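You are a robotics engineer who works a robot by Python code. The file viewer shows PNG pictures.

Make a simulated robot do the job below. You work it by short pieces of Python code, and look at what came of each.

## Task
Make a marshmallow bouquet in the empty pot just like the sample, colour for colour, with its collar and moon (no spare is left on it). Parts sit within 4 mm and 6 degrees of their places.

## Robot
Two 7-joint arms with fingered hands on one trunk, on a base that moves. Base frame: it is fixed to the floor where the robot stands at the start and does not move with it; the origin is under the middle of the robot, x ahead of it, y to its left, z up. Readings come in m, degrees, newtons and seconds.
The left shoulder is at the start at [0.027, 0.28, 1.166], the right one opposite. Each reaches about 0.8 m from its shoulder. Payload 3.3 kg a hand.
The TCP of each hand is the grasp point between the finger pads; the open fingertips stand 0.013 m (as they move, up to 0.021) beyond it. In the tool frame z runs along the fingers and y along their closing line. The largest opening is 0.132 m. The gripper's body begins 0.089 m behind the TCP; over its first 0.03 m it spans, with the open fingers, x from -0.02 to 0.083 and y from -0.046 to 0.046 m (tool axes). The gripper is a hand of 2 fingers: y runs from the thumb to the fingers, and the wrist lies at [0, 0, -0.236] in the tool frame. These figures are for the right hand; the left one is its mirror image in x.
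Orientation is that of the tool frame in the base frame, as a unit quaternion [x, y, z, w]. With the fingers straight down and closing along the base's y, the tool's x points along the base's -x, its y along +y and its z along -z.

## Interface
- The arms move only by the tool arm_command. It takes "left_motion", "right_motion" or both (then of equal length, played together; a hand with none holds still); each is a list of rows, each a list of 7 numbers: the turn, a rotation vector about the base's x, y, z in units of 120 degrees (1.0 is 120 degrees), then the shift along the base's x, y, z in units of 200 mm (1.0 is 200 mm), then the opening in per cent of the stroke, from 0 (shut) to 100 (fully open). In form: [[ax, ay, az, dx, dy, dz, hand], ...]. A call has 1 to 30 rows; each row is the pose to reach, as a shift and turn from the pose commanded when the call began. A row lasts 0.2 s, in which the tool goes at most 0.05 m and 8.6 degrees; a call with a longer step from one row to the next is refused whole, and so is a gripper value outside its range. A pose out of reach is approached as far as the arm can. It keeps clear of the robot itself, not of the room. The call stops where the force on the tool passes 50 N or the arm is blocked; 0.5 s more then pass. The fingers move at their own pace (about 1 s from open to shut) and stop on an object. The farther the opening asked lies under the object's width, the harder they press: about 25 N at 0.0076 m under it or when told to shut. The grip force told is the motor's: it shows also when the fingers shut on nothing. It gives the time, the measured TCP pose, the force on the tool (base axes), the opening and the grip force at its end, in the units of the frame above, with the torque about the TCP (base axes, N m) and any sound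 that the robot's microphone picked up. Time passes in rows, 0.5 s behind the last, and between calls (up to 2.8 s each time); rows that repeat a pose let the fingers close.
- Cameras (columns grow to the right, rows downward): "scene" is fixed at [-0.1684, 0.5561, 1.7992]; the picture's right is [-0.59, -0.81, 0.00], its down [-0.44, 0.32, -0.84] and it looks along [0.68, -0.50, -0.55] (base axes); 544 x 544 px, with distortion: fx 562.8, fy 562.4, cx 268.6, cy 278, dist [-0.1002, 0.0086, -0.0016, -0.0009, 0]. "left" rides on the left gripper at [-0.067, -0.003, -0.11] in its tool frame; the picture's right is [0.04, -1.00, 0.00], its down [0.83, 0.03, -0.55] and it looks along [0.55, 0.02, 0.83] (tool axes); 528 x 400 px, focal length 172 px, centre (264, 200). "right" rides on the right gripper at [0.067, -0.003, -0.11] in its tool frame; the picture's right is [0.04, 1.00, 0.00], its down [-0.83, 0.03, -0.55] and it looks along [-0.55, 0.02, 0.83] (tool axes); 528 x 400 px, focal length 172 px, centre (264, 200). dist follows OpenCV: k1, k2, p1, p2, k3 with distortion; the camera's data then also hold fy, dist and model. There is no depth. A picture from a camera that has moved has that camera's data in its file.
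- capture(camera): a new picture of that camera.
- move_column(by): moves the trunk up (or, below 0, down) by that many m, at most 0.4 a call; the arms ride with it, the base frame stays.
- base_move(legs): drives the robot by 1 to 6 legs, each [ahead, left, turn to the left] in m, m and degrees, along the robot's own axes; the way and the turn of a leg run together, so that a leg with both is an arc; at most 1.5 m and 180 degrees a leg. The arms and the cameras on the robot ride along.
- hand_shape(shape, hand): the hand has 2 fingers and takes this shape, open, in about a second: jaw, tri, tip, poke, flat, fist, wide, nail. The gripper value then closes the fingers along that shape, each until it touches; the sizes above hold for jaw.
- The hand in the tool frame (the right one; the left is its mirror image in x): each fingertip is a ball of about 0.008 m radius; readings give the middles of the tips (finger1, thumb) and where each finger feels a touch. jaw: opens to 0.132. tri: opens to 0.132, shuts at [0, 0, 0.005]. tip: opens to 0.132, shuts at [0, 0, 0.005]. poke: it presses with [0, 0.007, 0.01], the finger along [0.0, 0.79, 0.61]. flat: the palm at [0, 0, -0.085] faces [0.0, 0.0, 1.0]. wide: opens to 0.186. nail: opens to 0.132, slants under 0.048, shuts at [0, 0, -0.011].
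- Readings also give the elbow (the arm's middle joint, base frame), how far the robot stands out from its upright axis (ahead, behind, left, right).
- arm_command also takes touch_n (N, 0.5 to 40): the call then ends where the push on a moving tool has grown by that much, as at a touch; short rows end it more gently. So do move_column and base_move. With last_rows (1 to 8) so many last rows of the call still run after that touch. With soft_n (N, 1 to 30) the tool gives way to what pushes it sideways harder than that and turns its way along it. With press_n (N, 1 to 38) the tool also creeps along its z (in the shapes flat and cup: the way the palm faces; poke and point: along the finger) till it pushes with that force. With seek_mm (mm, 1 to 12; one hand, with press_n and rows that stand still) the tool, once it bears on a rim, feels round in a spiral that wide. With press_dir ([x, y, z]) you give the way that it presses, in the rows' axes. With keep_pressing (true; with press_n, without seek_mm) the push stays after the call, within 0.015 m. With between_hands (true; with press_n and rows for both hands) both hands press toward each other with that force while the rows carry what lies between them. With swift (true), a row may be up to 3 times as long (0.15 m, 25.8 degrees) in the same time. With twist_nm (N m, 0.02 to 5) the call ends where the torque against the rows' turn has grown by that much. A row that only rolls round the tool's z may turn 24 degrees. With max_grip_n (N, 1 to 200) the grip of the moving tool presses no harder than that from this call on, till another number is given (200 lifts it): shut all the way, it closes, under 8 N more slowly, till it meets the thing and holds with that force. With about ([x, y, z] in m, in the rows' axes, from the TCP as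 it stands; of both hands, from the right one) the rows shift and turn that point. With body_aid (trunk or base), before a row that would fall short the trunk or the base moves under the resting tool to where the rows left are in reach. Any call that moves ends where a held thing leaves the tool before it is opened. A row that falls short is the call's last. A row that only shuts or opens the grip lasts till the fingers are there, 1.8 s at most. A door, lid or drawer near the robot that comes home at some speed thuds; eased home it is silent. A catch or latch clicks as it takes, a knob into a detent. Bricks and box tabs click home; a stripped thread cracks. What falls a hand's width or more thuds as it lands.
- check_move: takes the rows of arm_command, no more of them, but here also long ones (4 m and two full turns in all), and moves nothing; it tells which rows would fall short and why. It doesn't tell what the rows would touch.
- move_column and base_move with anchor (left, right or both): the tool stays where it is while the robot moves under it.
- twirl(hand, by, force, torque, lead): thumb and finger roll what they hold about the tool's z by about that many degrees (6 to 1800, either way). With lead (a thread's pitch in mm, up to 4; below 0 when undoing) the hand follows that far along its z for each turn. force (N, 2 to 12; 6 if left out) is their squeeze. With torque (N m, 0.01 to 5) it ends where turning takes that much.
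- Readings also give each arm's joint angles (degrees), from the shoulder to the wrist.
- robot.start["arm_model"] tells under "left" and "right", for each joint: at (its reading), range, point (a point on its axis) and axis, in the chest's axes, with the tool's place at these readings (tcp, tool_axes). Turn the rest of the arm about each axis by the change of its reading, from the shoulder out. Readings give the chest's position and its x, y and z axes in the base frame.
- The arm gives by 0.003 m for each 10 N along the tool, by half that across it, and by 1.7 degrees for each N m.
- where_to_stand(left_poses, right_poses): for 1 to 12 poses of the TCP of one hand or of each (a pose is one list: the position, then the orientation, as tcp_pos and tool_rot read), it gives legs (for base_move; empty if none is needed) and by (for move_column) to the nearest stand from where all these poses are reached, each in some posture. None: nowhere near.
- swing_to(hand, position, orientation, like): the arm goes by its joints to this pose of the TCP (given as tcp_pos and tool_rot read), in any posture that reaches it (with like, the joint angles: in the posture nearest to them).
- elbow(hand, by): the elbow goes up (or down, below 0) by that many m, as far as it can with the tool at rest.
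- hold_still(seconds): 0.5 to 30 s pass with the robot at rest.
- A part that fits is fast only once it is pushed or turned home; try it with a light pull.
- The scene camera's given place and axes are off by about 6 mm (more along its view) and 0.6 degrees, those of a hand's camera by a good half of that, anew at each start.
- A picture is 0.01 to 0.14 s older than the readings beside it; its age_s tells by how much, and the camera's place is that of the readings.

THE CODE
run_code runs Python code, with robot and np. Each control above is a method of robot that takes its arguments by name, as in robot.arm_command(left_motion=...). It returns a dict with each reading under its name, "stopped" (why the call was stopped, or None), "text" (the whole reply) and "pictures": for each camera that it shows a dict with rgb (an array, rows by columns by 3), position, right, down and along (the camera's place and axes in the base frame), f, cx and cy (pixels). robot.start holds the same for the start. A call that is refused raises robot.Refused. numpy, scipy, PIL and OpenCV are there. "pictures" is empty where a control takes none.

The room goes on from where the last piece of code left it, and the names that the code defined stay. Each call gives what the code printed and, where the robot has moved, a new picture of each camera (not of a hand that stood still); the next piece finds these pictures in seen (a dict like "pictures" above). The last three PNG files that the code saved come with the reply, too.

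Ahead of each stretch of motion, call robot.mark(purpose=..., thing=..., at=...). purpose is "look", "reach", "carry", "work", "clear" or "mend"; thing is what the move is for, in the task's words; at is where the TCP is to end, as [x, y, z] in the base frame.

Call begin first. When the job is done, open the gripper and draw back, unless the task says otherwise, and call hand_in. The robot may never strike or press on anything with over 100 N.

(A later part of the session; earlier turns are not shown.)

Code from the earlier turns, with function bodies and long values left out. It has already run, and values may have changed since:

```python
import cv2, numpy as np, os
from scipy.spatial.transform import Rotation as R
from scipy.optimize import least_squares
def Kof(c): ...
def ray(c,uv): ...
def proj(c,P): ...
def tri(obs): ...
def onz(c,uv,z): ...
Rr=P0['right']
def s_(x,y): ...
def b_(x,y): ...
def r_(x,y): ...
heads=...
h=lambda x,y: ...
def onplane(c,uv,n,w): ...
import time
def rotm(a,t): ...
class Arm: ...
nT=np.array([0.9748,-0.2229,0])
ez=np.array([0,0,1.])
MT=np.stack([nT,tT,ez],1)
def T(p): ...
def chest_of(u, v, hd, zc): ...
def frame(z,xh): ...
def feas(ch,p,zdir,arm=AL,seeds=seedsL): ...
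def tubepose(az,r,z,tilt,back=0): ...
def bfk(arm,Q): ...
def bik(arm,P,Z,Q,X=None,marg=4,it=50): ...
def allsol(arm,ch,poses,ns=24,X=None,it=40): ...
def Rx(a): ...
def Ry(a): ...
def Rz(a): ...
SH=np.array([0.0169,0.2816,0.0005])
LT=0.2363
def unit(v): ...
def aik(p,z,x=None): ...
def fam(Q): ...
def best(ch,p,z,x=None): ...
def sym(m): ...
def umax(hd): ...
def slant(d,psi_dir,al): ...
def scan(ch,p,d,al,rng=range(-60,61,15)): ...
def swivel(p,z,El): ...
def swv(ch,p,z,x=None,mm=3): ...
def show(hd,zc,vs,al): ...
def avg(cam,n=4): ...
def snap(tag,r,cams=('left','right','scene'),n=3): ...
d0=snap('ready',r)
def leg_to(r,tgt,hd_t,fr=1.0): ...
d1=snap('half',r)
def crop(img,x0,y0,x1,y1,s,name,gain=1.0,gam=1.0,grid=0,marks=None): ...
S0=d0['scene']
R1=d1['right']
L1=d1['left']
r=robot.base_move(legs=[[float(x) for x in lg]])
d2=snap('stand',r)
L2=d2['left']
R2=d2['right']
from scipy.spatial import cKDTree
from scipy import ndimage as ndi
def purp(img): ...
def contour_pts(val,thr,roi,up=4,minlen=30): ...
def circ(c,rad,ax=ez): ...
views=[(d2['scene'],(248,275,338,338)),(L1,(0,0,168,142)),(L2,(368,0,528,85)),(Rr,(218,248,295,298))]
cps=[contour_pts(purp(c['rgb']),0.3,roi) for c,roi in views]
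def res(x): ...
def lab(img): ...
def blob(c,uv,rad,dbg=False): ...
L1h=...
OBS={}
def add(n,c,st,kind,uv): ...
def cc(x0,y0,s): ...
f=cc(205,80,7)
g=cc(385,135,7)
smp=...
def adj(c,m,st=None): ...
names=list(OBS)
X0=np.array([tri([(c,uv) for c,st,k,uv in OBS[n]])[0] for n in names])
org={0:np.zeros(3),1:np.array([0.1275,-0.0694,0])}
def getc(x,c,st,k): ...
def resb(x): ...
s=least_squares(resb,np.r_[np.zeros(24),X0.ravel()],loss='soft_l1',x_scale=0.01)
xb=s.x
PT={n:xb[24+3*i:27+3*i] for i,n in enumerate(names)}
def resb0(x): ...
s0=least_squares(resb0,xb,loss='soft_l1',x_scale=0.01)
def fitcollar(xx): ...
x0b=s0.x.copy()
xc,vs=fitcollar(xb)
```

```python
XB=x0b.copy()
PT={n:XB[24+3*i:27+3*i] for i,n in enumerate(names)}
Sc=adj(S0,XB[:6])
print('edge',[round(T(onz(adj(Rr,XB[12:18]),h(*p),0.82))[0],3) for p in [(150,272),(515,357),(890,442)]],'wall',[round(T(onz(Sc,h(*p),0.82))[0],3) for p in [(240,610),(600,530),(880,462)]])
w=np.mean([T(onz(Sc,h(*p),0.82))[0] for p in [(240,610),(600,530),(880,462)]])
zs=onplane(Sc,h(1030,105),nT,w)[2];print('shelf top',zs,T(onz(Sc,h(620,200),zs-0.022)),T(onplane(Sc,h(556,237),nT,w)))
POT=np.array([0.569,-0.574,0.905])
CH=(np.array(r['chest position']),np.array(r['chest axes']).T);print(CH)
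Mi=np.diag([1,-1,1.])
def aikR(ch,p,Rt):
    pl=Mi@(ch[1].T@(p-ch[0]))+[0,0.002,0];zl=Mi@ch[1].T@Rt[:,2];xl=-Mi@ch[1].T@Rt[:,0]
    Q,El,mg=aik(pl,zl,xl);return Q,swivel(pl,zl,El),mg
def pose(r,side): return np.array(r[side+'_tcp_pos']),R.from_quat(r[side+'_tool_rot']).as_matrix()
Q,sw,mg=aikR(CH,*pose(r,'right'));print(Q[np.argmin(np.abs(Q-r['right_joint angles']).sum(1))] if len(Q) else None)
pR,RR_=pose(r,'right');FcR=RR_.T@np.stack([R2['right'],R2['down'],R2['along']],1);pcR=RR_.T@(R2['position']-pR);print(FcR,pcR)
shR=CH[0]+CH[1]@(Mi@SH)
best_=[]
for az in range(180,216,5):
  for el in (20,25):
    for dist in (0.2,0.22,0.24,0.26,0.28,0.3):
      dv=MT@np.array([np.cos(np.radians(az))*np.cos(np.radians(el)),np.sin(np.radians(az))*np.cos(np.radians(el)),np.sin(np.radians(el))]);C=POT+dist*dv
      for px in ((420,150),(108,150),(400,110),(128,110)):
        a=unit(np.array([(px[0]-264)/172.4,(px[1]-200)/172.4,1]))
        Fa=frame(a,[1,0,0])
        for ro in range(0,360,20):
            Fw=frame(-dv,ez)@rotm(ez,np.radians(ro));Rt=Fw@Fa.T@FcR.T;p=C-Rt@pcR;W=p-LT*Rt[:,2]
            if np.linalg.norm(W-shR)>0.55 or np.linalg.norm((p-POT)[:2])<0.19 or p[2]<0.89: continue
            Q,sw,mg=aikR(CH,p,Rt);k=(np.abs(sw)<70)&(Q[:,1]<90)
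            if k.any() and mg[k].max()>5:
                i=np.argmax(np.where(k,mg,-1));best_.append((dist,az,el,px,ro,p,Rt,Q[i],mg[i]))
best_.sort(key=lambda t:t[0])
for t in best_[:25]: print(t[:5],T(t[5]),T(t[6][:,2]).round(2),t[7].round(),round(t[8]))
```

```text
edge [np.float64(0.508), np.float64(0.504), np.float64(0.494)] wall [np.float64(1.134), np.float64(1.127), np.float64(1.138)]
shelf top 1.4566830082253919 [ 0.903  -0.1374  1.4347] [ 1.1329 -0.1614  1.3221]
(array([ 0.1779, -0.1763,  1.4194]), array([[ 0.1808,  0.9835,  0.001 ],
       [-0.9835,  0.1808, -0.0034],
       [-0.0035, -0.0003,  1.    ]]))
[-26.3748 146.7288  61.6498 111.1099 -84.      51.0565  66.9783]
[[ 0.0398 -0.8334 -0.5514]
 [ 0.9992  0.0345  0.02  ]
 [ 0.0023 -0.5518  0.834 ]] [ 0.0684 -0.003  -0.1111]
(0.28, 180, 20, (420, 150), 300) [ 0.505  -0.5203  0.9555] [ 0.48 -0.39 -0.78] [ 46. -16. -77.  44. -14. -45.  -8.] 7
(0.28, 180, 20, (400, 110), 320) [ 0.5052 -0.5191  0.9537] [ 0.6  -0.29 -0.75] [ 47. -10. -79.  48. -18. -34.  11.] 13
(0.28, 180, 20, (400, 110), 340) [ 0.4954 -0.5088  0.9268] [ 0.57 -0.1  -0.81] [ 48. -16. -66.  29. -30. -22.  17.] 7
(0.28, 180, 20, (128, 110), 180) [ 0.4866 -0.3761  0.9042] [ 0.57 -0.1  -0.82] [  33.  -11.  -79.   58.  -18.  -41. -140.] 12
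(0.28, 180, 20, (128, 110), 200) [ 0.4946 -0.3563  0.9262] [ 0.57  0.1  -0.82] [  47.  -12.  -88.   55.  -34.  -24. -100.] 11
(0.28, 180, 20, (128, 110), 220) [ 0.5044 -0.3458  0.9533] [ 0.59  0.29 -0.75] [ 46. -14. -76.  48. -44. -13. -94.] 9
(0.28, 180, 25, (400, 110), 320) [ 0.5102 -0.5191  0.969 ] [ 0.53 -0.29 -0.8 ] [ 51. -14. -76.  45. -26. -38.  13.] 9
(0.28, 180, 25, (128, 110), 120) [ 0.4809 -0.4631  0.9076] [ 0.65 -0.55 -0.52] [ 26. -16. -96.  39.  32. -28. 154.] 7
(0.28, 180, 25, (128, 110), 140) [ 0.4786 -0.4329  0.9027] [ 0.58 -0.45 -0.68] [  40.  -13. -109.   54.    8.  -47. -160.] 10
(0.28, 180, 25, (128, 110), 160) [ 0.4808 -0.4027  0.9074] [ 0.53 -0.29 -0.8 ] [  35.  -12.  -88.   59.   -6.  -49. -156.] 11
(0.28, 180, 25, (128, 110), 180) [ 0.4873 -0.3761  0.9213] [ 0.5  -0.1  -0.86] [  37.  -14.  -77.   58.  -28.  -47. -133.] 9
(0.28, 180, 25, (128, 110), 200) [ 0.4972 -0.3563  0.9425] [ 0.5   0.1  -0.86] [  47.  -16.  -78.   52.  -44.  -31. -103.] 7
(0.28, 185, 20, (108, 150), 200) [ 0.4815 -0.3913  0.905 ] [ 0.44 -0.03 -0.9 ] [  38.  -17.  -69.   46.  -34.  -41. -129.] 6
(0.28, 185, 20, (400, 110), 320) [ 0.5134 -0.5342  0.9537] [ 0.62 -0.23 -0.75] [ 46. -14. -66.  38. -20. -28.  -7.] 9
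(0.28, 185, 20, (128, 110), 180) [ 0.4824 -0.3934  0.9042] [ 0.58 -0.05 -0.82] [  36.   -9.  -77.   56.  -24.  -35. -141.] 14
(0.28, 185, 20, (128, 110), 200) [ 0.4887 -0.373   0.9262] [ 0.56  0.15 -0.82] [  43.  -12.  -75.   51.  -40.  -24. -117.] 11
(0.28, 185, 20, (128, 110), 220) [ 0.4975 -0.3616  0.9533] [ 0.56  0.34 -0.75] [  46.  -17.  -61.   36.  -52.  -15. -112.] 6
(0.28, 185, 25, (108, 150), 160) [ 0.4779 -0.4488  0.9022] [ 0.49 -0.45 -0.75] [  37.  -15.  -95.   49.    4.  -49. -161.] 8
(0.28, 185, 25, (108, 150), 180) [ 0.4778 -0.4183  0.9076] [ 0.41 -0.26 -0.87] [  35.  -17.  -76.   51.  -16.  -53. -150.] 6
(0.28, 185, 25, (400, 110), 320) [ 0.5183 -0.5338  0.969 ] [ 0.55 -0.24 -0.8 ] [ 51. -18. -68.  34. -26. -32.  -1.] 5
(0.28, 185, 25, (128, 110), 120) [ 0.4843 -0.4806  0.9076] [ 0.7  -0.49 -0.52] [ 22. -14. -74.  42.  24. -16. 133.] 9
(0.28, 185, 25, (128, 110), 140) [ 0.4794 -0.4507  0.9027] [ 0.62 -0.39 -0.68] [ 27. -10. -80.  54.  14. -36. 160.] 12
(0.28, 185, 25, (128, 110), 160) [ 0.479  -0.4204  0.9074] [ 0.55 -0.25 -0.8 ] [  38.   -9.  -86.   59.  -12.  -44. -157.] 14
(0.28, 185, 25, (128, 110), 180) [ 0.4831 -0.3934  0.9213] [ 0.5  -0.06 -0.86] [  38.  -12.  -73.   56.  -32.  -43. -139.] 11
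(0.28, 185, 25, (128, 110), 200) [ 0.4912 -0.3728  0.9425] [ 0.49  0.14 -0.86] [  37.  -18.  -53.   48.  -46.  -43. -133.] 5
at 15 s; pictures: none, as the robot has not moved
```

```python
from scipy.spatial.transform import Slerp
def dense(way,rnd=0.04,n=60):
    """way: list of (p,R,open%). Rounded polyline."""
    P=np.array([w[0] for w in way]);O=np.array([w[2] for w in way],float);Rs=R.from_matrix([w[1] for w in way])
    seg=np.array([max(np.linalg.norm(P[i+1]-P[i]),0.33*(Rs[i+1]*Rs[i].inv()).magnitude(),1e-4) for i in range(len(P)-1)])
    s=np.r_[0,np.cumsum(seg)];ss=np.linspace(0,s[-1],max(200,int(s[-1]/0.0005)))
    Pd=np.stack([np.interp(ss,s,P[:,k]) for k in range(3)],1)
    for i in range(1,len(P)-1):
        d=min(rnd if np.isscalar(rnd) else rnd[i-1],0.5*seg[i-1],0.5*seg[i]);m=np.abs(ss-s[i])<d
        if not m.any(): continue
        t=((ss[m]-s[i]+d)/(2*d))[:,None];a=P[i]+(P[i-1]-P[i])*d/seg[i-1];b=P[i]+(P[i+1]-P[i])*d/seg[i]
        Pd[m]=(1-t)**2*a+2*t*(1-t)*P[i]+t*t*b
    return Pd,Slerp(s,Rs)(np.clip(ss,0,s[-1])),np.interp(ss,s,O)
def sample(way,vmax=0.046,wmax=8.0,rnd=0.04,n=None,ease=True):
    Pd,Rd,Od=dense(way,rnd)
    c=np.maximum(np.linalg.norm(np.diff(Pd,axis=0),axis=1)/vmax,np.degrees((Rd[1:]*Rd[:-1].inv()).magnitude())/wmax)+1e-9
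    c=np.r_[0,np.cumsum(c)];tot=c[-1]
    def prof(n):
        k=np.arange(n);w=np.minimum(1,np.minimum((k+1)/2.0,(n-k)/2.5)) if ease else np.ones(n);return w
    if n is None:
        n=1
        while prof(n).sum()<tot:n+=1
    w=prof(n);t=np.cumsum(w)/w.sum()*tot;idx=np.interp(t,c,np.arange(len(c)))
    i0=np.clip(np.round(idx).astype(int),0,len(c)-1)
    return [(np.array([np.interp(i,np.arange(len(c)),Pd[:,k]) for k in range(3)]),Rd[j].as_matrix(),float(Od[j])) for i,j in zip(idx,i0)]
def rows_of(p0,R0,sm):
    return [[*(np.degrees(R.from_matrix(Rm@R0.T).as_rotvec())/120).tolist(),*((p-p0)/0.2).tolist(),float(np.clip(o,0,100))] for p,Rm,o in sm]
def pct(w): return 100*w/0.132
def hv(deg): return np.array([np.cos(np.radians(deg)),np.sin(np.radians(deg)),0])
# right watching pose
dv=MT@np.array([np.cos(np.radians(186))*np.cos(np.radians(23)),np.sin(np.radians(186))*np.cos(np.radians(23)),np.sin(np.radians(23))]);C=POT+0.285*dv
Fa=frame(unit(np.array([(400-264)/172.4,(115-200)/172.4,1])),[1,0,0]);Fw=frame(-dv,ez)@rotm(ez,np.radians(320));RW=R.from_matrix(Fw@Fa.T@FcR.T).as_matrix();pW=C-RW@pcR
Q,sw,mg=aikR(CH,pW,RW);k=(np.abs(sw)<90)&(Q[:,1]<90)
for i in np.nonzero(k)[0][::3]: print(round(sw[i]),Q[i].round(),round(mg[i]))
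print(pW,T(pW))
print(robot.check_move(right_motion=rows_of(pR,RR_,[(pW,RW,10)]))['text'])
# left collar grasp
CC=np.array([0.822,-0.280,0.0]);WA=43
def collar_grasp(cen,zb,az,depth=0.016):
    e=hv(az);a=np.radians(WA);z=e*np.cos(a)-ez*np.sin(a)
    p=np.array([cen[0],cen[1],zb+0.048])-e*0.113+z*depth
    return p,frame(z,np.cross(ez,e))
for az in (-10,-25,-35):
    p,Rt=collar_grasp(CC,0.828,az);print(az,swv(CH,p,Rt[:,2],Rt[:,0]),swv(CH,p-0.06*Rt[:,2],Rt[:,2],Rt[:,0]))
for az in (-50,-65,-80):
    p,Rt=collar_grasp(POT,0.862,az);print(az,swv(CH,p,Rt[:,2],Rt[:,0]),swv(CH,p+0.08*ez,Rt[:,2],Rt[:,0]))
pL,RL=pose(r,'left')
pg,Rg=collar_grasp(CC,0.828,-25)
sm=sample([(pL,RL,100),(pg-0.07*Rg[:,2]+0.01*ez,Rg,pct(0.026))]);print(len(sm))
print(robot.check_move(left_motion=rows_of(pL,RL,sm))['text'])
```

```text
74 [ 54. -16. -76.  34. -28. -25.   7.] 7
41 [ 45. -17. -53.  36. -22. -36. -20.] 6
23 [ 40. -20. -41.  38. -16. -40. -36.] 3
8 [ 36. -22. -32.  39. -10. -43. -50.] 1
[ 0.3805 -0.637   0.9621] [ 0.5129 -0.5361  0.9621]
right hand would fall short: row 1 (row 1: joint 2, 5 at its end (1 is at the shoulder); short by 0.483 m and 31.0 degrees; the last pose is in reach with the trunk moved by -0.05 m; with body_aid the robot looks for a place from which the rows are in reach)
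right fingertips at the last pose, as now bent (base frame): [[0.444, -0.609, 0.987], [0.32, -0.667, 0.932]]
-10 ........llllllllll.llllllll......... ........lllll.....llllll............
-25 ...l.......lllllllllBBBlllll........ .............lllllllBB.....lll......
-35 .....lll....llllllllllBBBBlll....... .......ll......lllllllllBBB.....ll..
-50 .....lllllllllllllllll.l............ ......lll.....llllll................
-65 ......lllllllllll.llll.............. ......lllllllll.....ll..............
-80 .......llllllllBlllllll............. .......lllllllllllllll..............
14
every row is in reach
left fingertips at the last pose, as now bent (base frame): [[0.734, -0.238, 0.973], [0.642, -0.195, 0.865]]
at 15 s; pictures: scene
```

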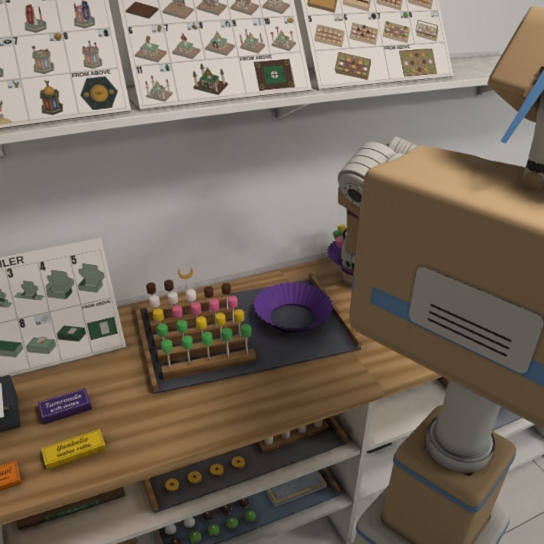

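```python
def watch(dist,az,el,px,ro):
    dv=MT@np.array([np.cos(np.radians(az))*np.cos(np.radians(el)),np.sin(np.radians(az))*np.cos(np.radians(el)),np.sin(np.radians(el))]);C=POT+dist*dv
    Fa=frame(unit(np.array([(px[0]-264)/172.4,(px[1]-200)/172.4,1])),[1,0,0]);Fw=frame(-dv,ez)@rotm(ez,np.radians(ro));RW=R.from_matrix(Fw@Fa.T@FcR.T).as_matrix();return C-RW@pcR,RW
for a in [(0.30,186,25,(400,115),320),(0.30,186,30,(400,115),330),(0.315,190,27,(400,115),330),(0.29,186,27,(128,110),160),(0.30,190,27,(128,110),150),(0.29,190,30,(128,110),170),(0.29,190,27,(264,50),250),(0.29,195,30,(128,110),160)]:
    p,Rt=watch(*a);Q,sw,mg=aikR(CH,p,Rt);k=(np.abs(sw)<90)&(Q[:,1]<90)
    ws=robot.where_to_stand(right_poses=[p.tolist()+R.from_matrix(Rt).as_quat().tolist()])['text'].replace('\n',' ')
    print(a,T(p),round(np.linalg.norm(p-LT*Rt[:,2]-shR),3),Q[np.argmax(np.where(k,mg,-1))].round() if k.any() else None,ws)
```

```text
(0.3, 186, 25, (400, 115), 320) [ 0.5014 -0.5373  0.9747] 0.535 [ 52. -12. -70.  42. -32. -33.   5.] legs: [[0.075, 0.0, 0.0]] by: -0.1
(0.3, 186, 30, (400, 115), 330) [ 0.5005 -0.533   0.9785] 0.55 [ 52. -22. -43.  26. -32. -44. -14.] legs: [[0.075, 0.0, 0.0]] by: -0.2
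(0.315, 190, 27, (400, 115), 330) [ 0.4913 -0.5484  0.9752] 0.548 [ 53. -19. -42.  25. -36. -38. -18.] legs: [[0.0, 0.0, 15.0]] by: -0.1
(0.29, 186, 27, (128, 110), 160) [ 0.4701 -0.4249  0.919 ] 0.505 [  40.   -8.  -85.   63.  -18.  -47. -154.] legs: [] by: -0.1
(0.3, 190, 27, (128, 110), 150) [ 0.4621 -0.4562  0.92  ] 0.502 [  50.   -4. -102.   65.  -14.  -40. -149.] legs: [] by: -0.1
(0.29, 190, 30, (128, 110), 170) [ 0.4719 -0.4252  0.9356] 0.507 [  44.  -11.  -76.   58.  -38.  -44. -142.] legs: [] by: -0.2
(0.29, 190, 27, (264, 50), 250) [ 0.5465 -0.4276  1.0596] 0.512 [ 54.  -0. -92.  61.  -8.   9. -53.] legs: [] by: -0.2
(0.29, 195, 30, (128, 110), 160) [ 0.4725 -0.458   0.93  ] 0.512 [  44.   -8.  -77.   58.  -30.  -40. -161.] legs: [] by: -0.2
at 15 s; pictures: scene
```

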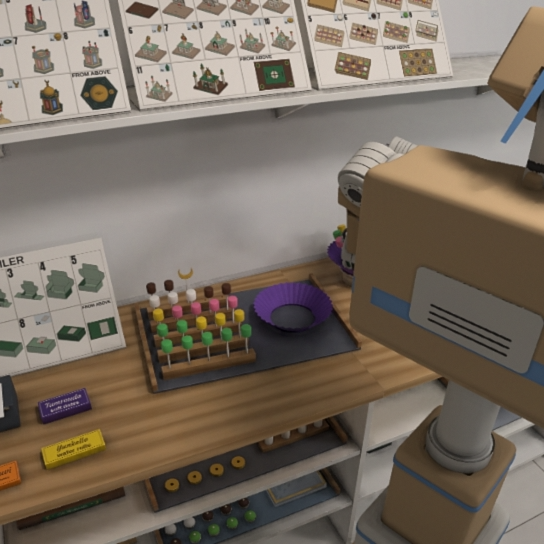

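```python
cand=[]
for az in (185,195,205,215):
  for el in (22,30):
    for dist in (0.28,0.30,0.32,0.34,0.36):
      for px in ((410,130),(118,130)):
        for ro in range(0,360,15):
            p,Rt=watch(dist,az,el,px,ro)
            if np.linalg.norm(p-LT*Rt[:,2]-shR)>0.55 or np.linalg.norm((p-POT)[:2])<0.19 or p[2]<0.9: continue
            Q,sw,mg=aikR(CH,p,Rt);k=(Q[:,1]<90)&(mg>5)
            if k.any():
                i=np.argmax(np.where(k,Q[:,1],-99));cand.append((dist,az,el,px,ro,p,Rt,Q[i]))
print(len(cand))
t0=time.time()
for dist in (0.28,0.30,0.32,0.34):
  for el in (22,30):
    cs=sorted([c for c in cand if c[0]==dist and c[2]==el],key=lambda c:-c[7][1])[:3]
    for c in cs:
        w=robot.where_to_stand(right_poses=[c[5].tolist()+R.from_matrix(c[6]).as_quat().tolist()])
        print(c[:5],T(c[5]).round(3),c[7].round(),w['legs'],w['by'],round(time.time()-t0))
```

```text
369
(0.28, 195, 22, (118, 130), 180) [ 0.479 -0.441  0.903] [  41.  -12.  -71.   46.  -30.  -33. -154.] [] -0.2 0
(0.28, 185, 22, (118, 130), 180) [ 0.48  -0.405  0.903] [  37.  -13.  -79.   54.  -22.  -43. -142.] [] -0.2 0
(0.28, 185, 22, (410, 130), 300) [ 0.521 -0.535  0.975] [ 49. -14. -79.  45. -14. -38. -10.] [[0.075, 0.0, 0.0]] -0.1 1
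(0.28, 195, 30, (118, 130), 135) [ 0.493 -0.506  0.923] [ 36. -10. -84.  48.   8. -31. 158.] [] -0.2 1
(0.28, 195, 30, (118, 130), 150) [ 0.486 -0.484  0.92 ] [  47.  -10.  -96.   52.  -12.  -38. -163.] [] -0.2 1
(0.28, 195, 30, (118, 130), 120) [ 0.503 -0.526  0.93 ] [ 32. -12. -79.  38.  16. -15. 138.] [] -0.2 1
(0.3, 195, 22, (118, 130), 165) [ 0.463 -0.467  0.903] [  40.   -4.  -82.   57.  -16.  -34. -162.] [] -0.2 2
(0.3, 185, 22, (118, 130), 165) [ 0.46  -0.428  0.903] [  34.   -6.  -86.   63.   -4.  -47. -159.] [] -0.1 2
(0.3, 195, 22, (118, 130), 135) [ 0.475 -0.511  0.902] [ 35.  -6. -91.  44.  14. -18. 167.] [] -0.2 2
(0.3, 195, 30, (118, 130), 135) [ 0.476 -0.511  0.933] [ 34.  -4. -81.  58.   8. -35. 154.] [] -0.2 2
(0.3, 195, 30, (118, 130), 120) [ 0.486 -0.53   0.94 ] [ 40.  -5. -99.  50.  18. -25. 158.] [] -0.2 2
(0.3, 195, 30, (118, 130), 150) [ 0.469 -0.489  0.93 ] [  49.   -5.  -97.   61.  -14.  -41. -159.] [] -0.2 3
(0.32, 195, 22, (118, 130), 135) [ 0.457 -0.516  0.909] [ 34.  -0. -90.  54.  14. -22. 165.] [] -0.2 3
(0.32, 195, 22, (410, 130), 255) [ 0.521 -0.539  1.047] [ 46.  -0. -96.  65.  22. -26. -57.] [] -0.1 3
(0.32, 185, 22, (118, 130), 165) [ 0.442 -0.43   0.91 ] [  36.   -1.  -89.   71.   -6.  -50. -154.] [] -0.1 3
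(0.32, 195, 30, (118, 130), 120) [ 0.469 -0.535  0.95 ] [ 40.   1. -95.  59.  18. -27. 153.] [] -0.1 3
(0.32, 195, 30, (118, 130), 150) [ 0.452 -0.493  0.94 ] [  47.   -0.  -91.   69.  -14.  -45. -165.] [] -0.1 4
(0.32, 205, 30, (118, 130), 135) [ 0.477 -0.553  0.943] [ 46.  -0. -87.  53.  -6. -21. 166.] [] -0.2 4
(0.34, 195, 22, (118, 130), 135) [ 0.439 -0.521  0.917] [ 35.   5. -90.  62.  14. -24. 164.] [] -0.1 4
(0.34, 195, 22, (118, 130), 165) [ 0.427 -0.476  0.918] [  51.    4.  -99.   71.  -18.  -34. -140.] [] -0.1 4
(0.34, 195, 22, (410, 130), 255) [ 0.503 -0.544  1.055] [ 46.   4. -95.  72.  22. -28. -58.] [] -0.1 4
(0.34, 195, 30, (118, 130), 135) [ 0.443 -0.52   0.953] [ 38.   6. -86.  73.   6. -41. 162.] [] -0.1 5
(0.34, 195, 30, (118, 130), 120) [ 0.452 -0.539  0.96 ] [ 40.   6. -94.  67.  18. -30. 152.] [] -0.1 5
(0.34, 205, 30, (118, 130), 135) [ 0.462 -0.56   0.953] [ 45.   4. -83.  60.  -8. -23. 163.] [] -0.2 5
at 15 s; pictures: scene
```

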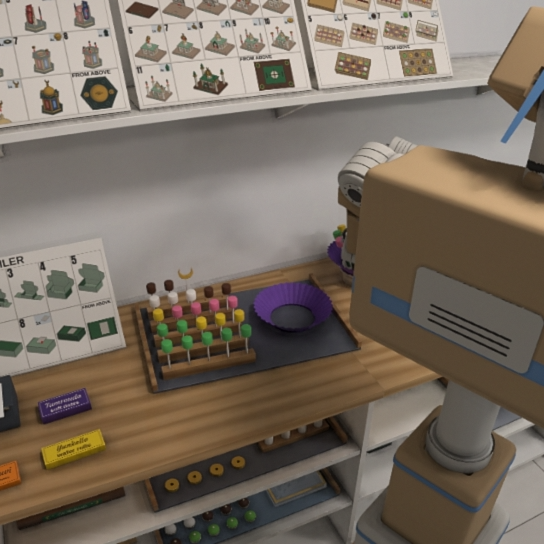

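```python
cs=[c for c in cand if c[3][0]==410 and c[5][2]>1.0 and c[1] in (185,195) and c[7][1]>-8]
cs.sort(key=lambda c:(c[0],c[2],-c[7][1]))
for c in cs[:14]: print(c[:5],T(c[5]).round(3),c[7].round())
done=None
for c in cs[:14]:
    try:
        robot.mark(purpose='look',thing='empty pot',at=c[5].tolist())
        r=robot.swing_to(hand='right',position=c[5].tolist(),orientation=R.from_matrix(c[6]).as_quat().tolist(),like=c[7].tolist());done=c;break
    except robot.Refused as e: print('refused',c[:5],str(e)[:150])
if done is not None:
    print(done[:5]);print(r['text']);d3=snap('watch',r);crop(d3['right']['rgb'],0,0,528,400,2,'a.png')
```

```text
(0.3, 185, 22, (410, 130), 285) [ 0.511 -0.532  1.004] [ 49.  -7. -90.  62.   0. -46. -20.]
(0.32, 195, 22, (410, 130), 255) [ 0.521 -0.539  1.047] [ 46.  -0. -96.  65.  22. -26. -57.]
(0.32, 195, 22, (410, 130), 270) [ 0.518 -0.555  1.031] [ 43.  -2. -80.  64.   6. -30. -52.]
(0.32, 185, 22, (410, 130), 285) [ 0.493 -0.534  1.011] [ 48.  -2. -89.  70.   0. -49. -20.]
(0.32, 185, 22, (410, 130), 270) [ 0.5   -0.524  1.031] [ 45.  -3. -97.  71.  22. -48. -43.]
(0.32, 185, 22, (410, 130), 255) [ 0.505 -0.509  1.047] [ 35.  -5. -92.  69.  38. -35. -74.]
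(0.32, 195, 22, (410, 130), 285) [ 0.513 -0.565  1.011] [ 38.  -7. -57.  58.  -8. -35. -57.]
(0.34, 195, 22, (410, 130), 255) [ 0.503 -0.544  1.055] [ 46.   4. -95.  72.  22. -28. -58.]
(0.34, 195, 22, (410, 130), 240) [ 0.503 -0.525  1.067] [ 39.   4. -92.  70.  30. -16. -79.]
(0.34, 195, 22, (410, 130), 225) [ 0.501 -0.503  1.075] [ 33.   4. -88.  66.  32.  -0. -95.]
(0.34, 195, 22, (410, 130), 270) [ 0.5   -0.559  1.038] [ 48.   4. -87.  71.   6. -33. -43.]
(0.34, 195, 22, (410, 130), 210) [ 0.496 -0.481  1.077] [  29.    3.  -82.   61.   28.   17. -110.]
(0.34, 185, 22, (410, 130), 285) [ 0.474 -0.536  1.019] [ 48.   2. -88.  77.   0. -52. -22.]
(0.34, 185, 22, (410, 130), 270) [ 0.481 -0.526  1.038] [ 45.   1. -96.  78.  24. -50. -47.]
refused (0.3, 185, 22, (410, 130), 285) it found no way there; nothing moved
refused (0.32, 195, 22, (410, 130), 255) it found no way there; nothing moved
refused (0.32, 195, 22, (410, 130), 270) it found no way there; nothing moved
refused (0.32, 185, 22, (410, 130), 285) it found no way there; nothing moved
refused (0.32, 185, 22, (410, 130), 270) it found no way there; nothing moved
refused (0.32, 185, 22, (410, 130), 255) it found no way there; nothing moved
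refused (0.32, 195, 22, (410, 130), 285) it found no way there; nothing moved
refused (0.34, 195, 22, (410, 130), 255) it found no way there; nothing moved
refused (0.34, 195, 22, (410, 130), 240) it found no way there; nothing moved
refused (0.34, 195, 22, (410, 130), 225) it found no way there; nothing moved
refused (0.34, 195, 22, (410, 130), 270) it found no way there; nothing moved
refused (0.34, 195, 22, (410, 130), 210) it found no way there; nothing moved
refused (0.34, 185, 22, (410, 130), 285) it found no way there; nothing moved
refused (0.34, 185, 22, (410, 130), 270) it found no way there; nothing moved
at 15 s; pictures: scene
```

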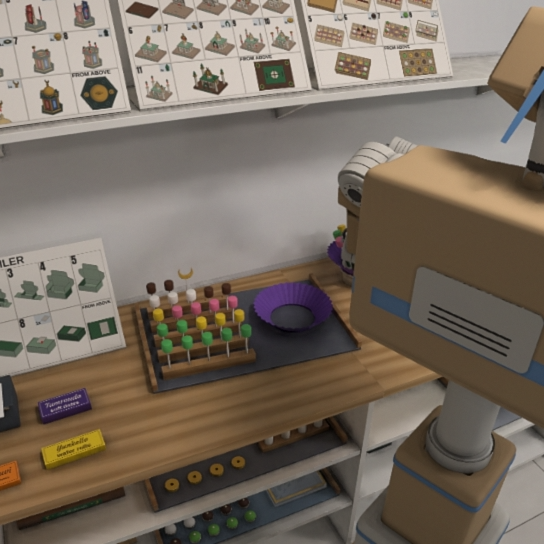

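```python
def brief(r,side='left'):
    print('t',r['t'],'stop',r['stopped'],'p',r[side+'_tcp_pos'],'F',r[side+'_contact_force'],'open',r[side+'_opening'],'grip',r[side+'_gripper_force'],'q',r[side+'_joint angles'],'chest z',r['chest position'][2])
    known=set(robot.start.keys())
    for k in r:
        if k not in known: print('  ',k,r[k])
pg,Rg=collar_grasp(CC,0.828,-25)
pL,RL=pose(r,'left')
pre=pg-0.055*Rg[:,2]
Rmid=Slerp([0,1],R.from_matrix([RL,Rg]))(0.8).as_matrix()
sm=sample([(pL,RL,100),(pre-0.03*Rg[:,2]+0.04*ez+np.array([0,-0.03,0]),Rmid,pct(0.03)),(pre,Rg,pct(0.026))]);print(len(sm))
rows=rows_of(pL,RL,sm);c=robot.check_move(left_motion=rows)['text'];print(c)
if c.startswith('every'):
    robot.mark(purpose='reach',thing='collar',at=pg.tolist())
    r=robot.arm_command(left_motion=rows);brief(r);print(pre)
    d3=snap('precollar',r,cams=('left','scene'));crop(d3['left']['rgb'],0,0,528,400,2,'a.png',gam=0.75)
    print(r['left_fingertips'])
```

```text
14
every row is in reach
left fingertips at the last pose, as now bent (base frame): [[0.744, -0.242, 0.953], [0.652, -0.2, 0.845]]
t 18.5 stop None p [0.694, -0.2199, 0.902] F [-0.2, 0.6, -0.3] open 0.0273 grip 0.1 q [-46.2, 22.7, -15.8, 107.8, 54.9, -33.9, 40.5] chest z 1.4193
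   left joints allow a turn about the tool's z of [230.0, -150.0]
[ 0.6937 -0.2202  0.9026]
[[0.0002, 0.0205, 0.0056], [0.0, -0.022, 0.0052]]
at 19 s; pictures: scene, left, a.png
```

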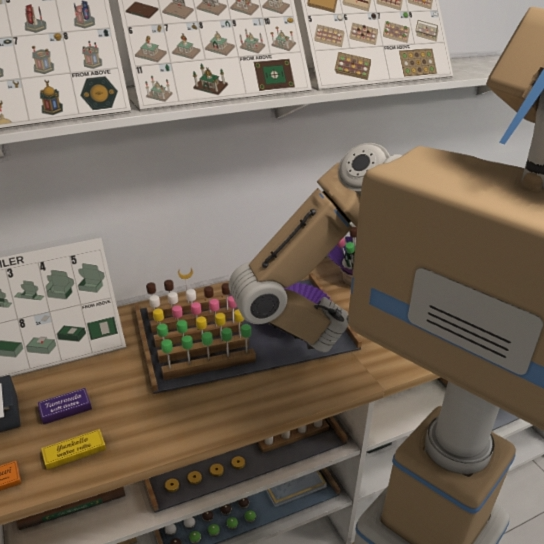

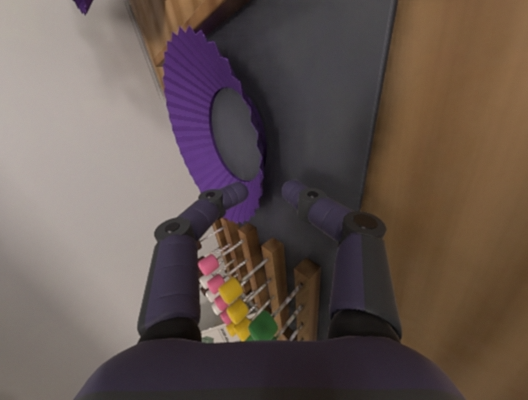

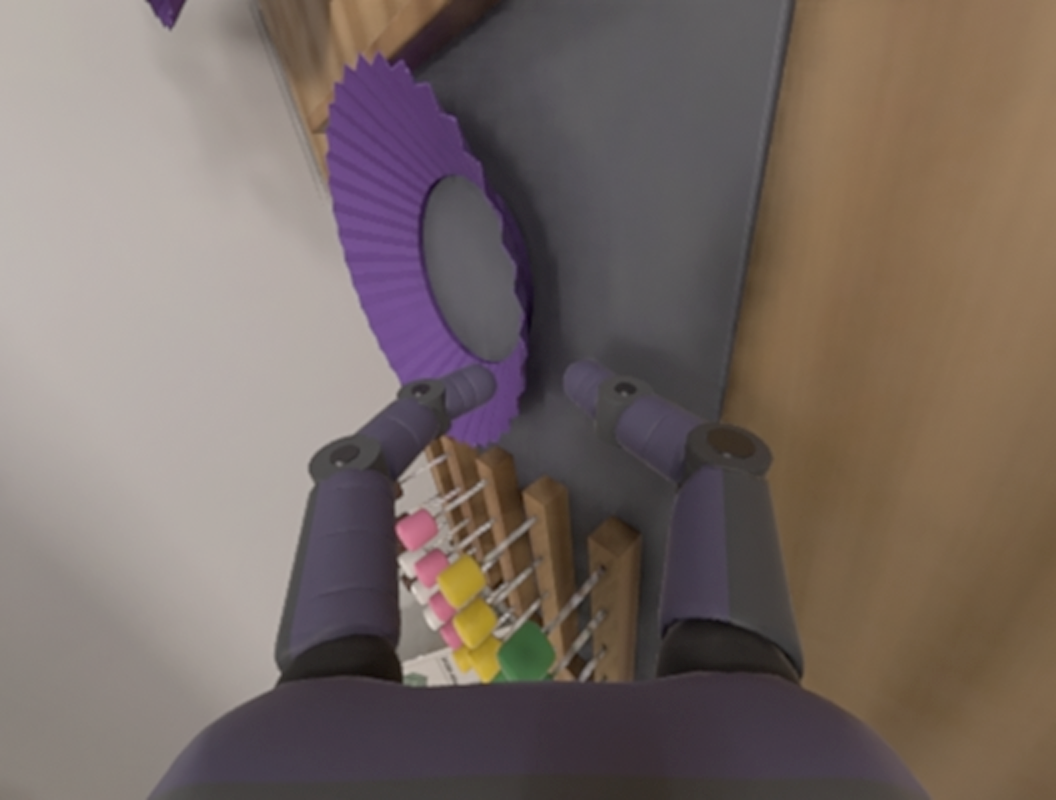

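```python
L3=d3['left'];pL,RL=pose(r,'left')
FcL=RL.T@np.stack([L3['right'],L3['down'],L3['along']],1);pcL=RL.T@(L3['position']-pL);print(FcL,pcL)
for dd in (d0,d1,d2):
    p_,R_=pose(dd['r'],'left');c=dd['left'];print(R_.T@(c['position']-p_),np.degrees(R.from_matrix(FcL.T@R_.T@np.stack([c['right'],c['down'],c['along']],1)).as_rotvec()))
crop(L3['rgb'],140,165,400,345,4,'a.png',gam=0.6,grid=20)
camT=dict(position=np.array([-0.067,-0.003,-0.11]),right=FcL[:,0],down=FcL[:,1],along=FcL[:,2],f=172.4,cx=264.,cy=200.)
for n,p,x in [('tipA',(476,384),0),('tipB',(582,380),0),('dA',(421,391),-0.009),('dB',(625,388),-0.009),('mA',(344,454),-0.011),('mB',(729,441),-0.011),('kA',(338,655),0),('kB',(730,650),0)]:
    print(n,onplane(camT,h(*p),np.array([1.,0,0]),x))
print(proj(camT,r['left_fingertips']))
```

```text
[[ 0.0413  0.8317  0.5538]
 [-0.9992  0.035   0.0217]
 [-0.0014 -0.5542  0.8324]] [-0.0674 -0.0027 -0.1101]
[-0.067  -0.0011 -0.1119] [ 0.2196  0.0393 -0.0688]
[-0.0669 -0.0005 -0.1103] [ 0.0694 -0.0548  0.0782]
[-0.0665 -0.0032 -0.1097] [ 0.0884 -0.058  -0.1282]
tipA [0.     0.0197 0.0034]
tipB [ 0.     -0.0208  0.0035]
dA [-0.009   0.0342 -0.015 ]
dB [-0.009  -0.0311 -0.0177]
mA [-0.011   0.0446 -0.0467]
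mB [-0.011  -0.049  -0.0465]
kA [ 0.      0.0321 -0.0852]
kB [ 0.     -0.0335 -0.0855]
[[237.1428 190.5368]
 [292.0721 188.5752]]
at 19 s; pictures: a.png
```

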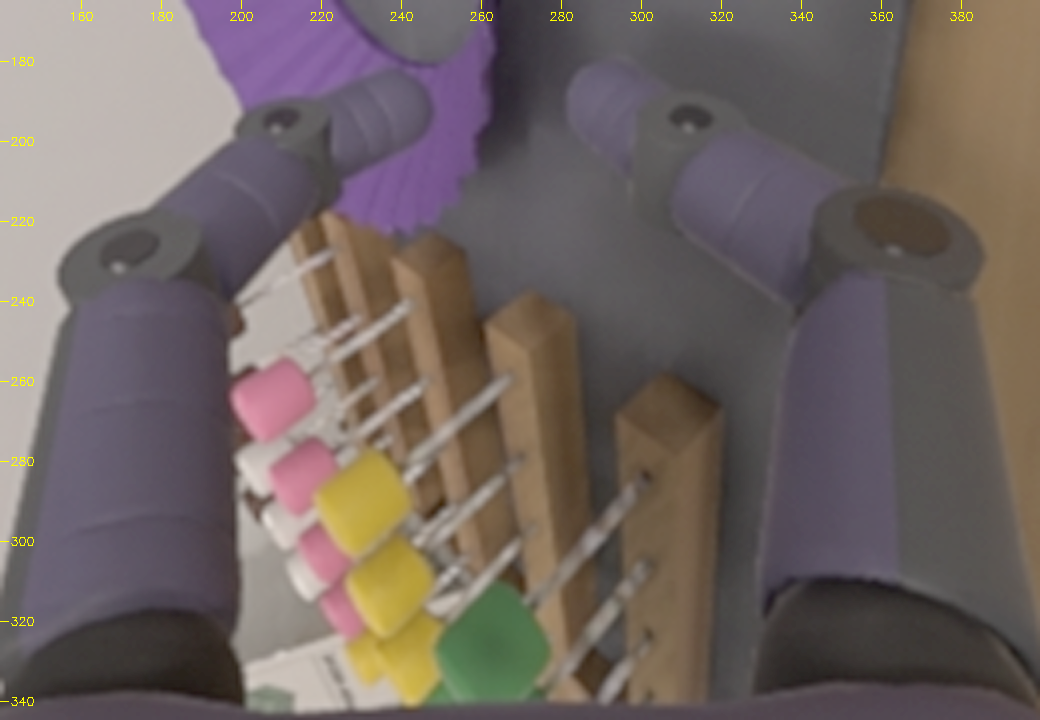

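```python
for n,p in {'P3':(273,399),'Y2':(363,503),'Y1':(390,586),'G4':(494,647)}.items():
    uv=cc(140,165,4)(*p);print(n,np.round(proj(adj(L3,XB[6:12]),PT[n])[0]-uv,1));add(n,L3,2,'l',uv)
cp3=contour_pts(purp(L3['rgb']),0.3,(155,20,275,180))
def resb0(x):
    x=x.copy();x[18:24]=0;return resb(x)
s0=least_squares(resb0,XB,loss='soft_l1',x_scale=0.01);XB=s0.x.copy();XB[18:24]=0;print(s0.cost,XB[:18])
PT={n:XB[24+3*i:27+3*i] for i,n in enumerate(names)};print(PT['G4'],PT['G0'],PT['W0'])
vs=[adj(S0,XB[:6]),adj(L1,XB[6:12]),adj(L2,XB[6:12]),adj(L3,XB[6:12])];cq=[cps[0],cps[1],cps[2],cp3]
def res(x):
    o=[]
    for c,pts in zip(vs,cq):
        a=proj(c,circ(np.array([x[0],x[1],x[2]]),x[3]));b=proj(c,circ(np.array([x[0],x[1],x[4]]),x[5]))
        o.append(cKDTree(np.vstack([a,b])).query(pts)[0])
    return np.concatenate(o)
q=least_squares(res,xc,loss='soft_l1',x_scale=0.01,diff_step=2e-4);xc=q.x;print(xc,np.median(res(xc)))
c=vs[3];a=proj(c,circ(np.array([xc[0],xc[1],xc[2]]),xc[3]));b=proj(c,circ(np.array([xc[0],xc[1],xc[4]]),xc[5]))
crop(c['rgb'],140,15,300,235,5,'a.png',gam=0.65,marks=[(a,(255,255,0),'l'),(b,(0,255,255),'l')])
```

```text
P3 [-0.5 -0.1]
Y2 [-1.7 -0.9]
Y1 [-1.4 -1.6]
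G4 [-2.7  0.2]
44.90698031286163 [ 0.0021  0.0003  0.004   0.0042  0.0135 -0.0012 -0.0013 -0.0015  0.0009 -0.0031  0.0076  0.0032 -0.002   0.0057  0.0011 -0.0079 -0.0018 -0.0008]
[ 0.747  -0.0719  0.9261] [0.8088 0.1174 0.9267] [0.9937 0.0558 0.9267]
[ 0.8197 -0.281   0.8285  0.063   0.8757  0.1128] 0.6723959317882938
at 19 s; pictures: a.png
```

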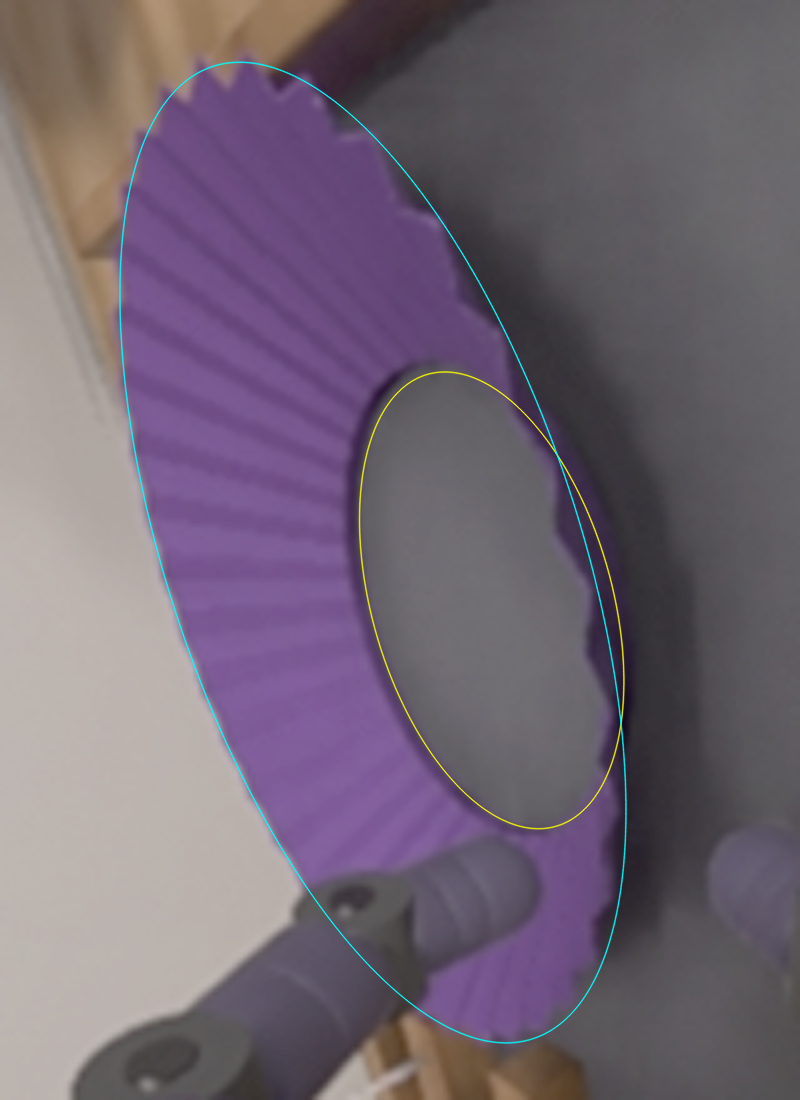

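```python
CC=np.array([xc[0],xc[1],0]);pg,Rg=collar_grasp(CC,0.8285,-25,0.017)
pL,RL=pose(r,'left')
sm=sample([(pL,RL,pct(0.026)),(pg,Rg,pct(0.026))],vmax=0.025);sm+=[(pg,Rg,0)]
robot.mark(purpose='reach',thing='collar',at=pg.tolist())
r=robot.arm_command(left_motion=rows_of(pL,RL,sm),max_grip_n=18);brief(r);print(pg,r['left_fingertips'],r['left_wrist_torque'])
d4=snap('collar held',r,cams=('left','scene'));crop(d4['left']['rgb'],100,0,400,300,3,'a.png',gam=0.7)
```

```text
t 21.2 stop None p [0.7288, -0.2368, 0.8666] F [-0.2, -0.9, -0.3] open 0.0 grip 18.4 q [-39.4, 24.4, -13.3, 95.1, 45.3, -32.3, 50.0] chest z 1.4192
   left_touch [[-0.0005, 0.0007, 0.0032], [0.0006, 0.0, 0.0036]]
   left joints allow a turn about the tool's z of [300.0, -150.0]
[ 0.7285 -0.2385  0.8649] [[-0.0005, 0.0069, 0.0048], [-0.0002, -0.0061, 0.0035]] [-0.01, 0.02, 0.02]
at 21 s; pictures: scene, left, a.png
```

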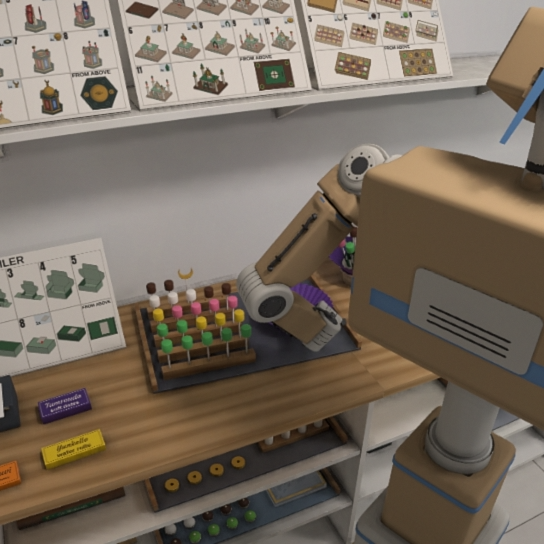

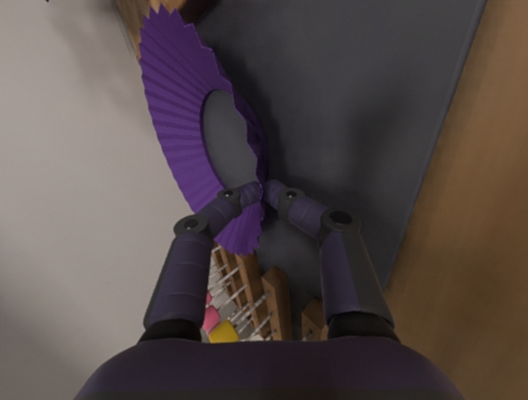

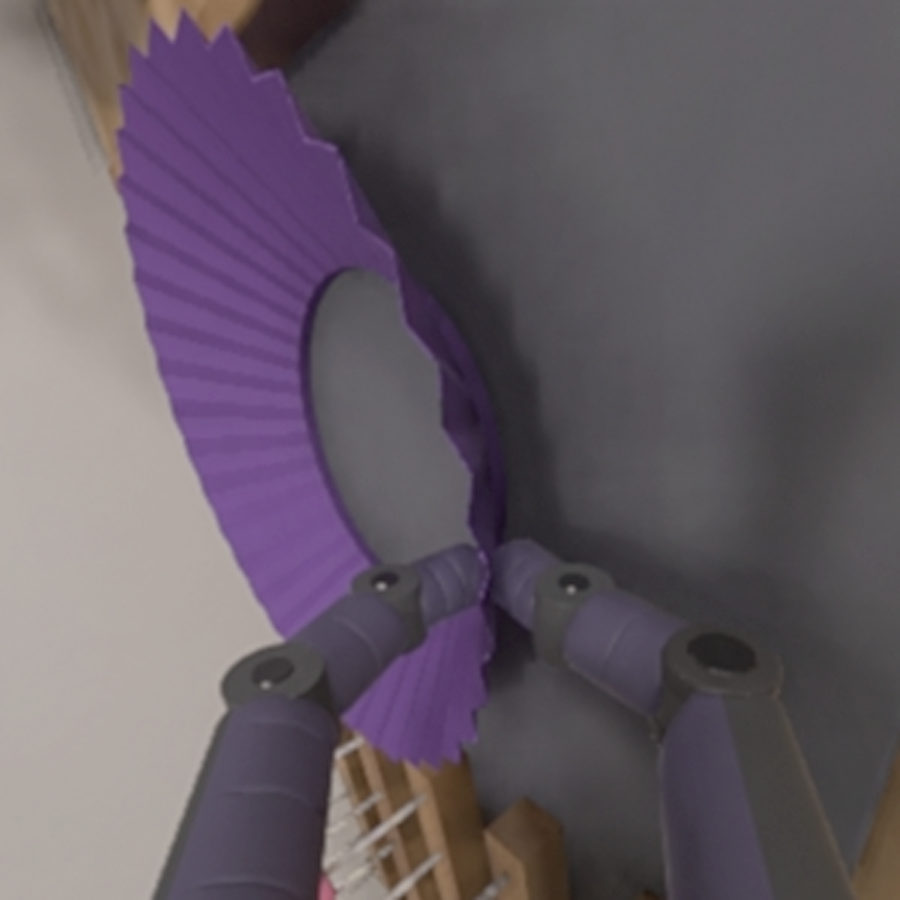

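```python
pL,RL=pose(r,'left');Cb=np.array([CC[0],CC[1],0.8285]);offC=Rg.T@(Cb-pL)
def col_pose(cen,az):
    Rt=rotm(ez,np.radians(az+25))@Rg;return np.array(cen)-Rt@offC,Rt
w=[(pL,RL,0),col_pose(Cb+0.07*ez,-25)+(0,),col_pose([0.70,-0.39,0.985],-45)+(0,),col_pose([0.569,-0.574,0.985],-70)+(0,)]
sm=sample(w,vmax=0.036,wmax=6);rows=rows_of(pL,RL,sm);c=robot.check_move(left_motion=rows)['text'];print(len(rows),c)
if c.startswith('every'):
    robot.mark(purpose='carry',thing='collar',at=col_pose([0.569,-0.574,0.865],-70)[0].tolist())
    r=robot.arm_command(left_motion=rows);brief(r);print(w[-1][0])
    d5=snap('collar above',r,cams=('left','right'));crop(d5['left']['rgb'],130,0,400,270,4,'a.png',gam=0.7,grid=20)
```

```text
13 every row is in reach
left fingertips at the last pose, as now bent (base frame): [[0.539, -0.488, 1.024], [0.536, -0.479, 1.015]]
t 24.7 stop None p [0.5375, -0.4785, 1.0234] F [0.3, 0.3, 0.4] open 0.0 grip 18.1 q [-18.1, 17.3, -26.4, 128.5, 47.6, -57.8, -8.4] chest z 1.4202
   left_touch [[0.0003, 0.0028, 0.0043], [-0.0001, -0.0001, 0.0033]]
   left joints allow a turn about the tool's z of [180.0, -160.0]
[ 0.536  -0.4785  1.0231]
at 25 s; pictures: scene, left, a.png
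```

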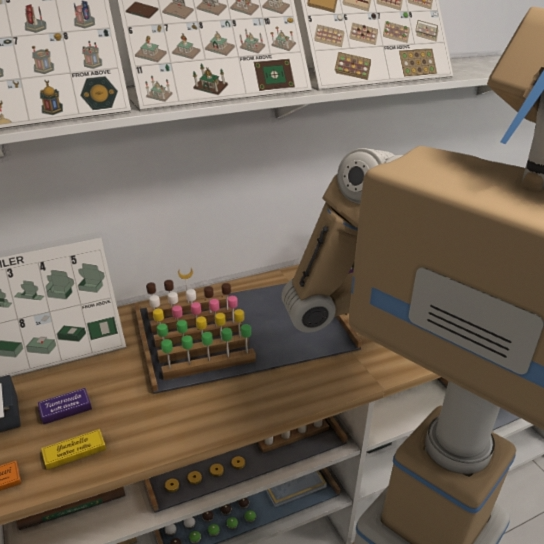

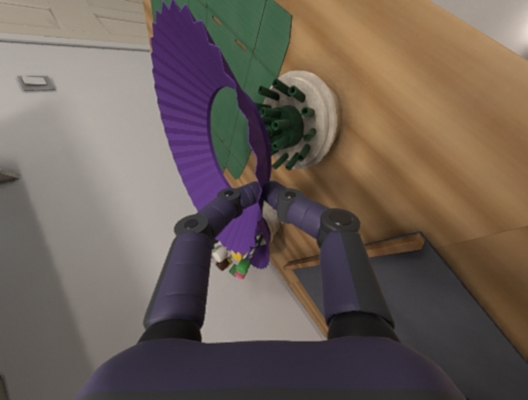

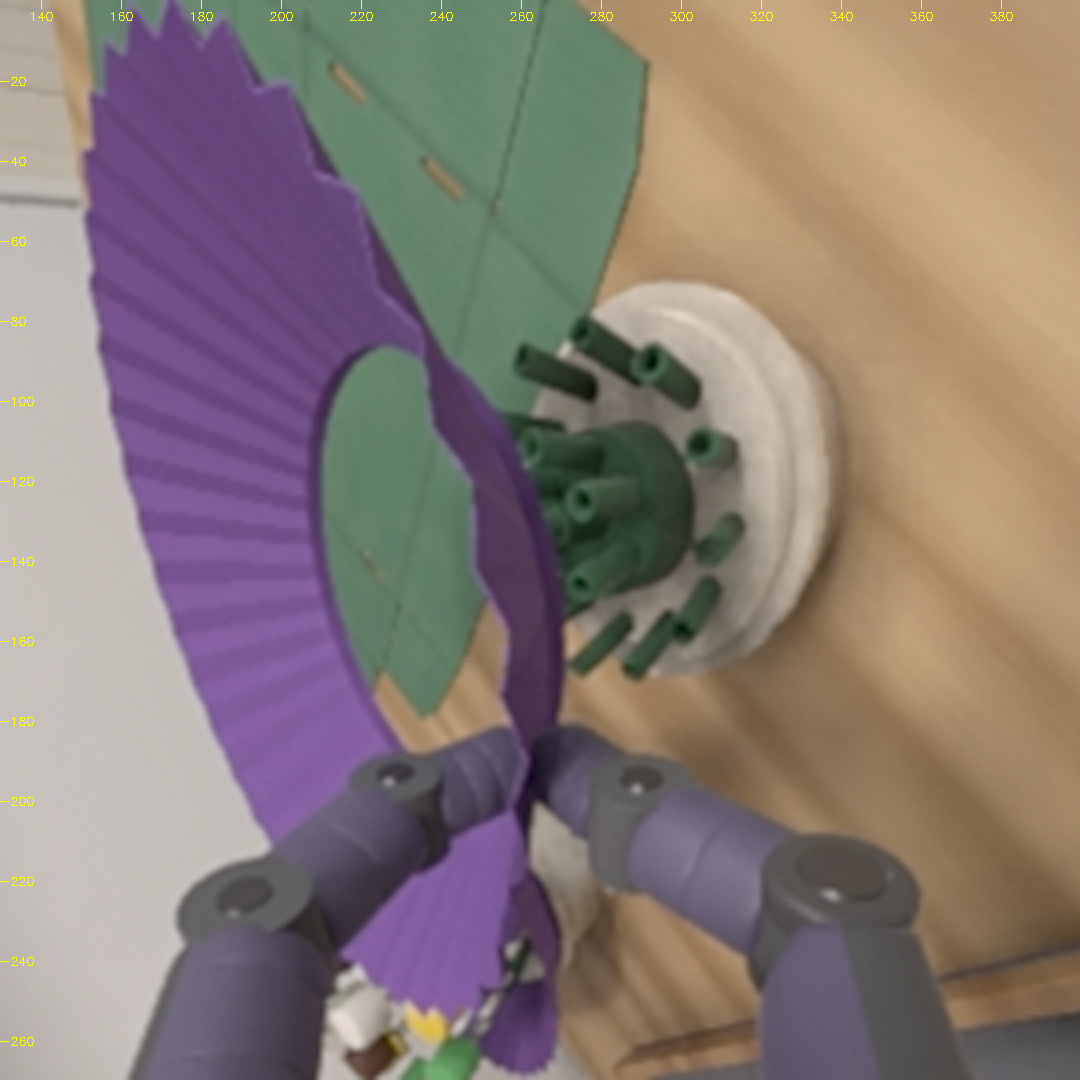

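```python
L5=d5['left']
crop(L5['rgb'],245,62,345,175,9,'a.png',gam=0.6,grid=10)
crop(d5['right']['rgb'],385,135,450,190,14,'b.png',gam=0.7,grid=10)
```

```text
at 25 s; pictures: a.png, b.png
```

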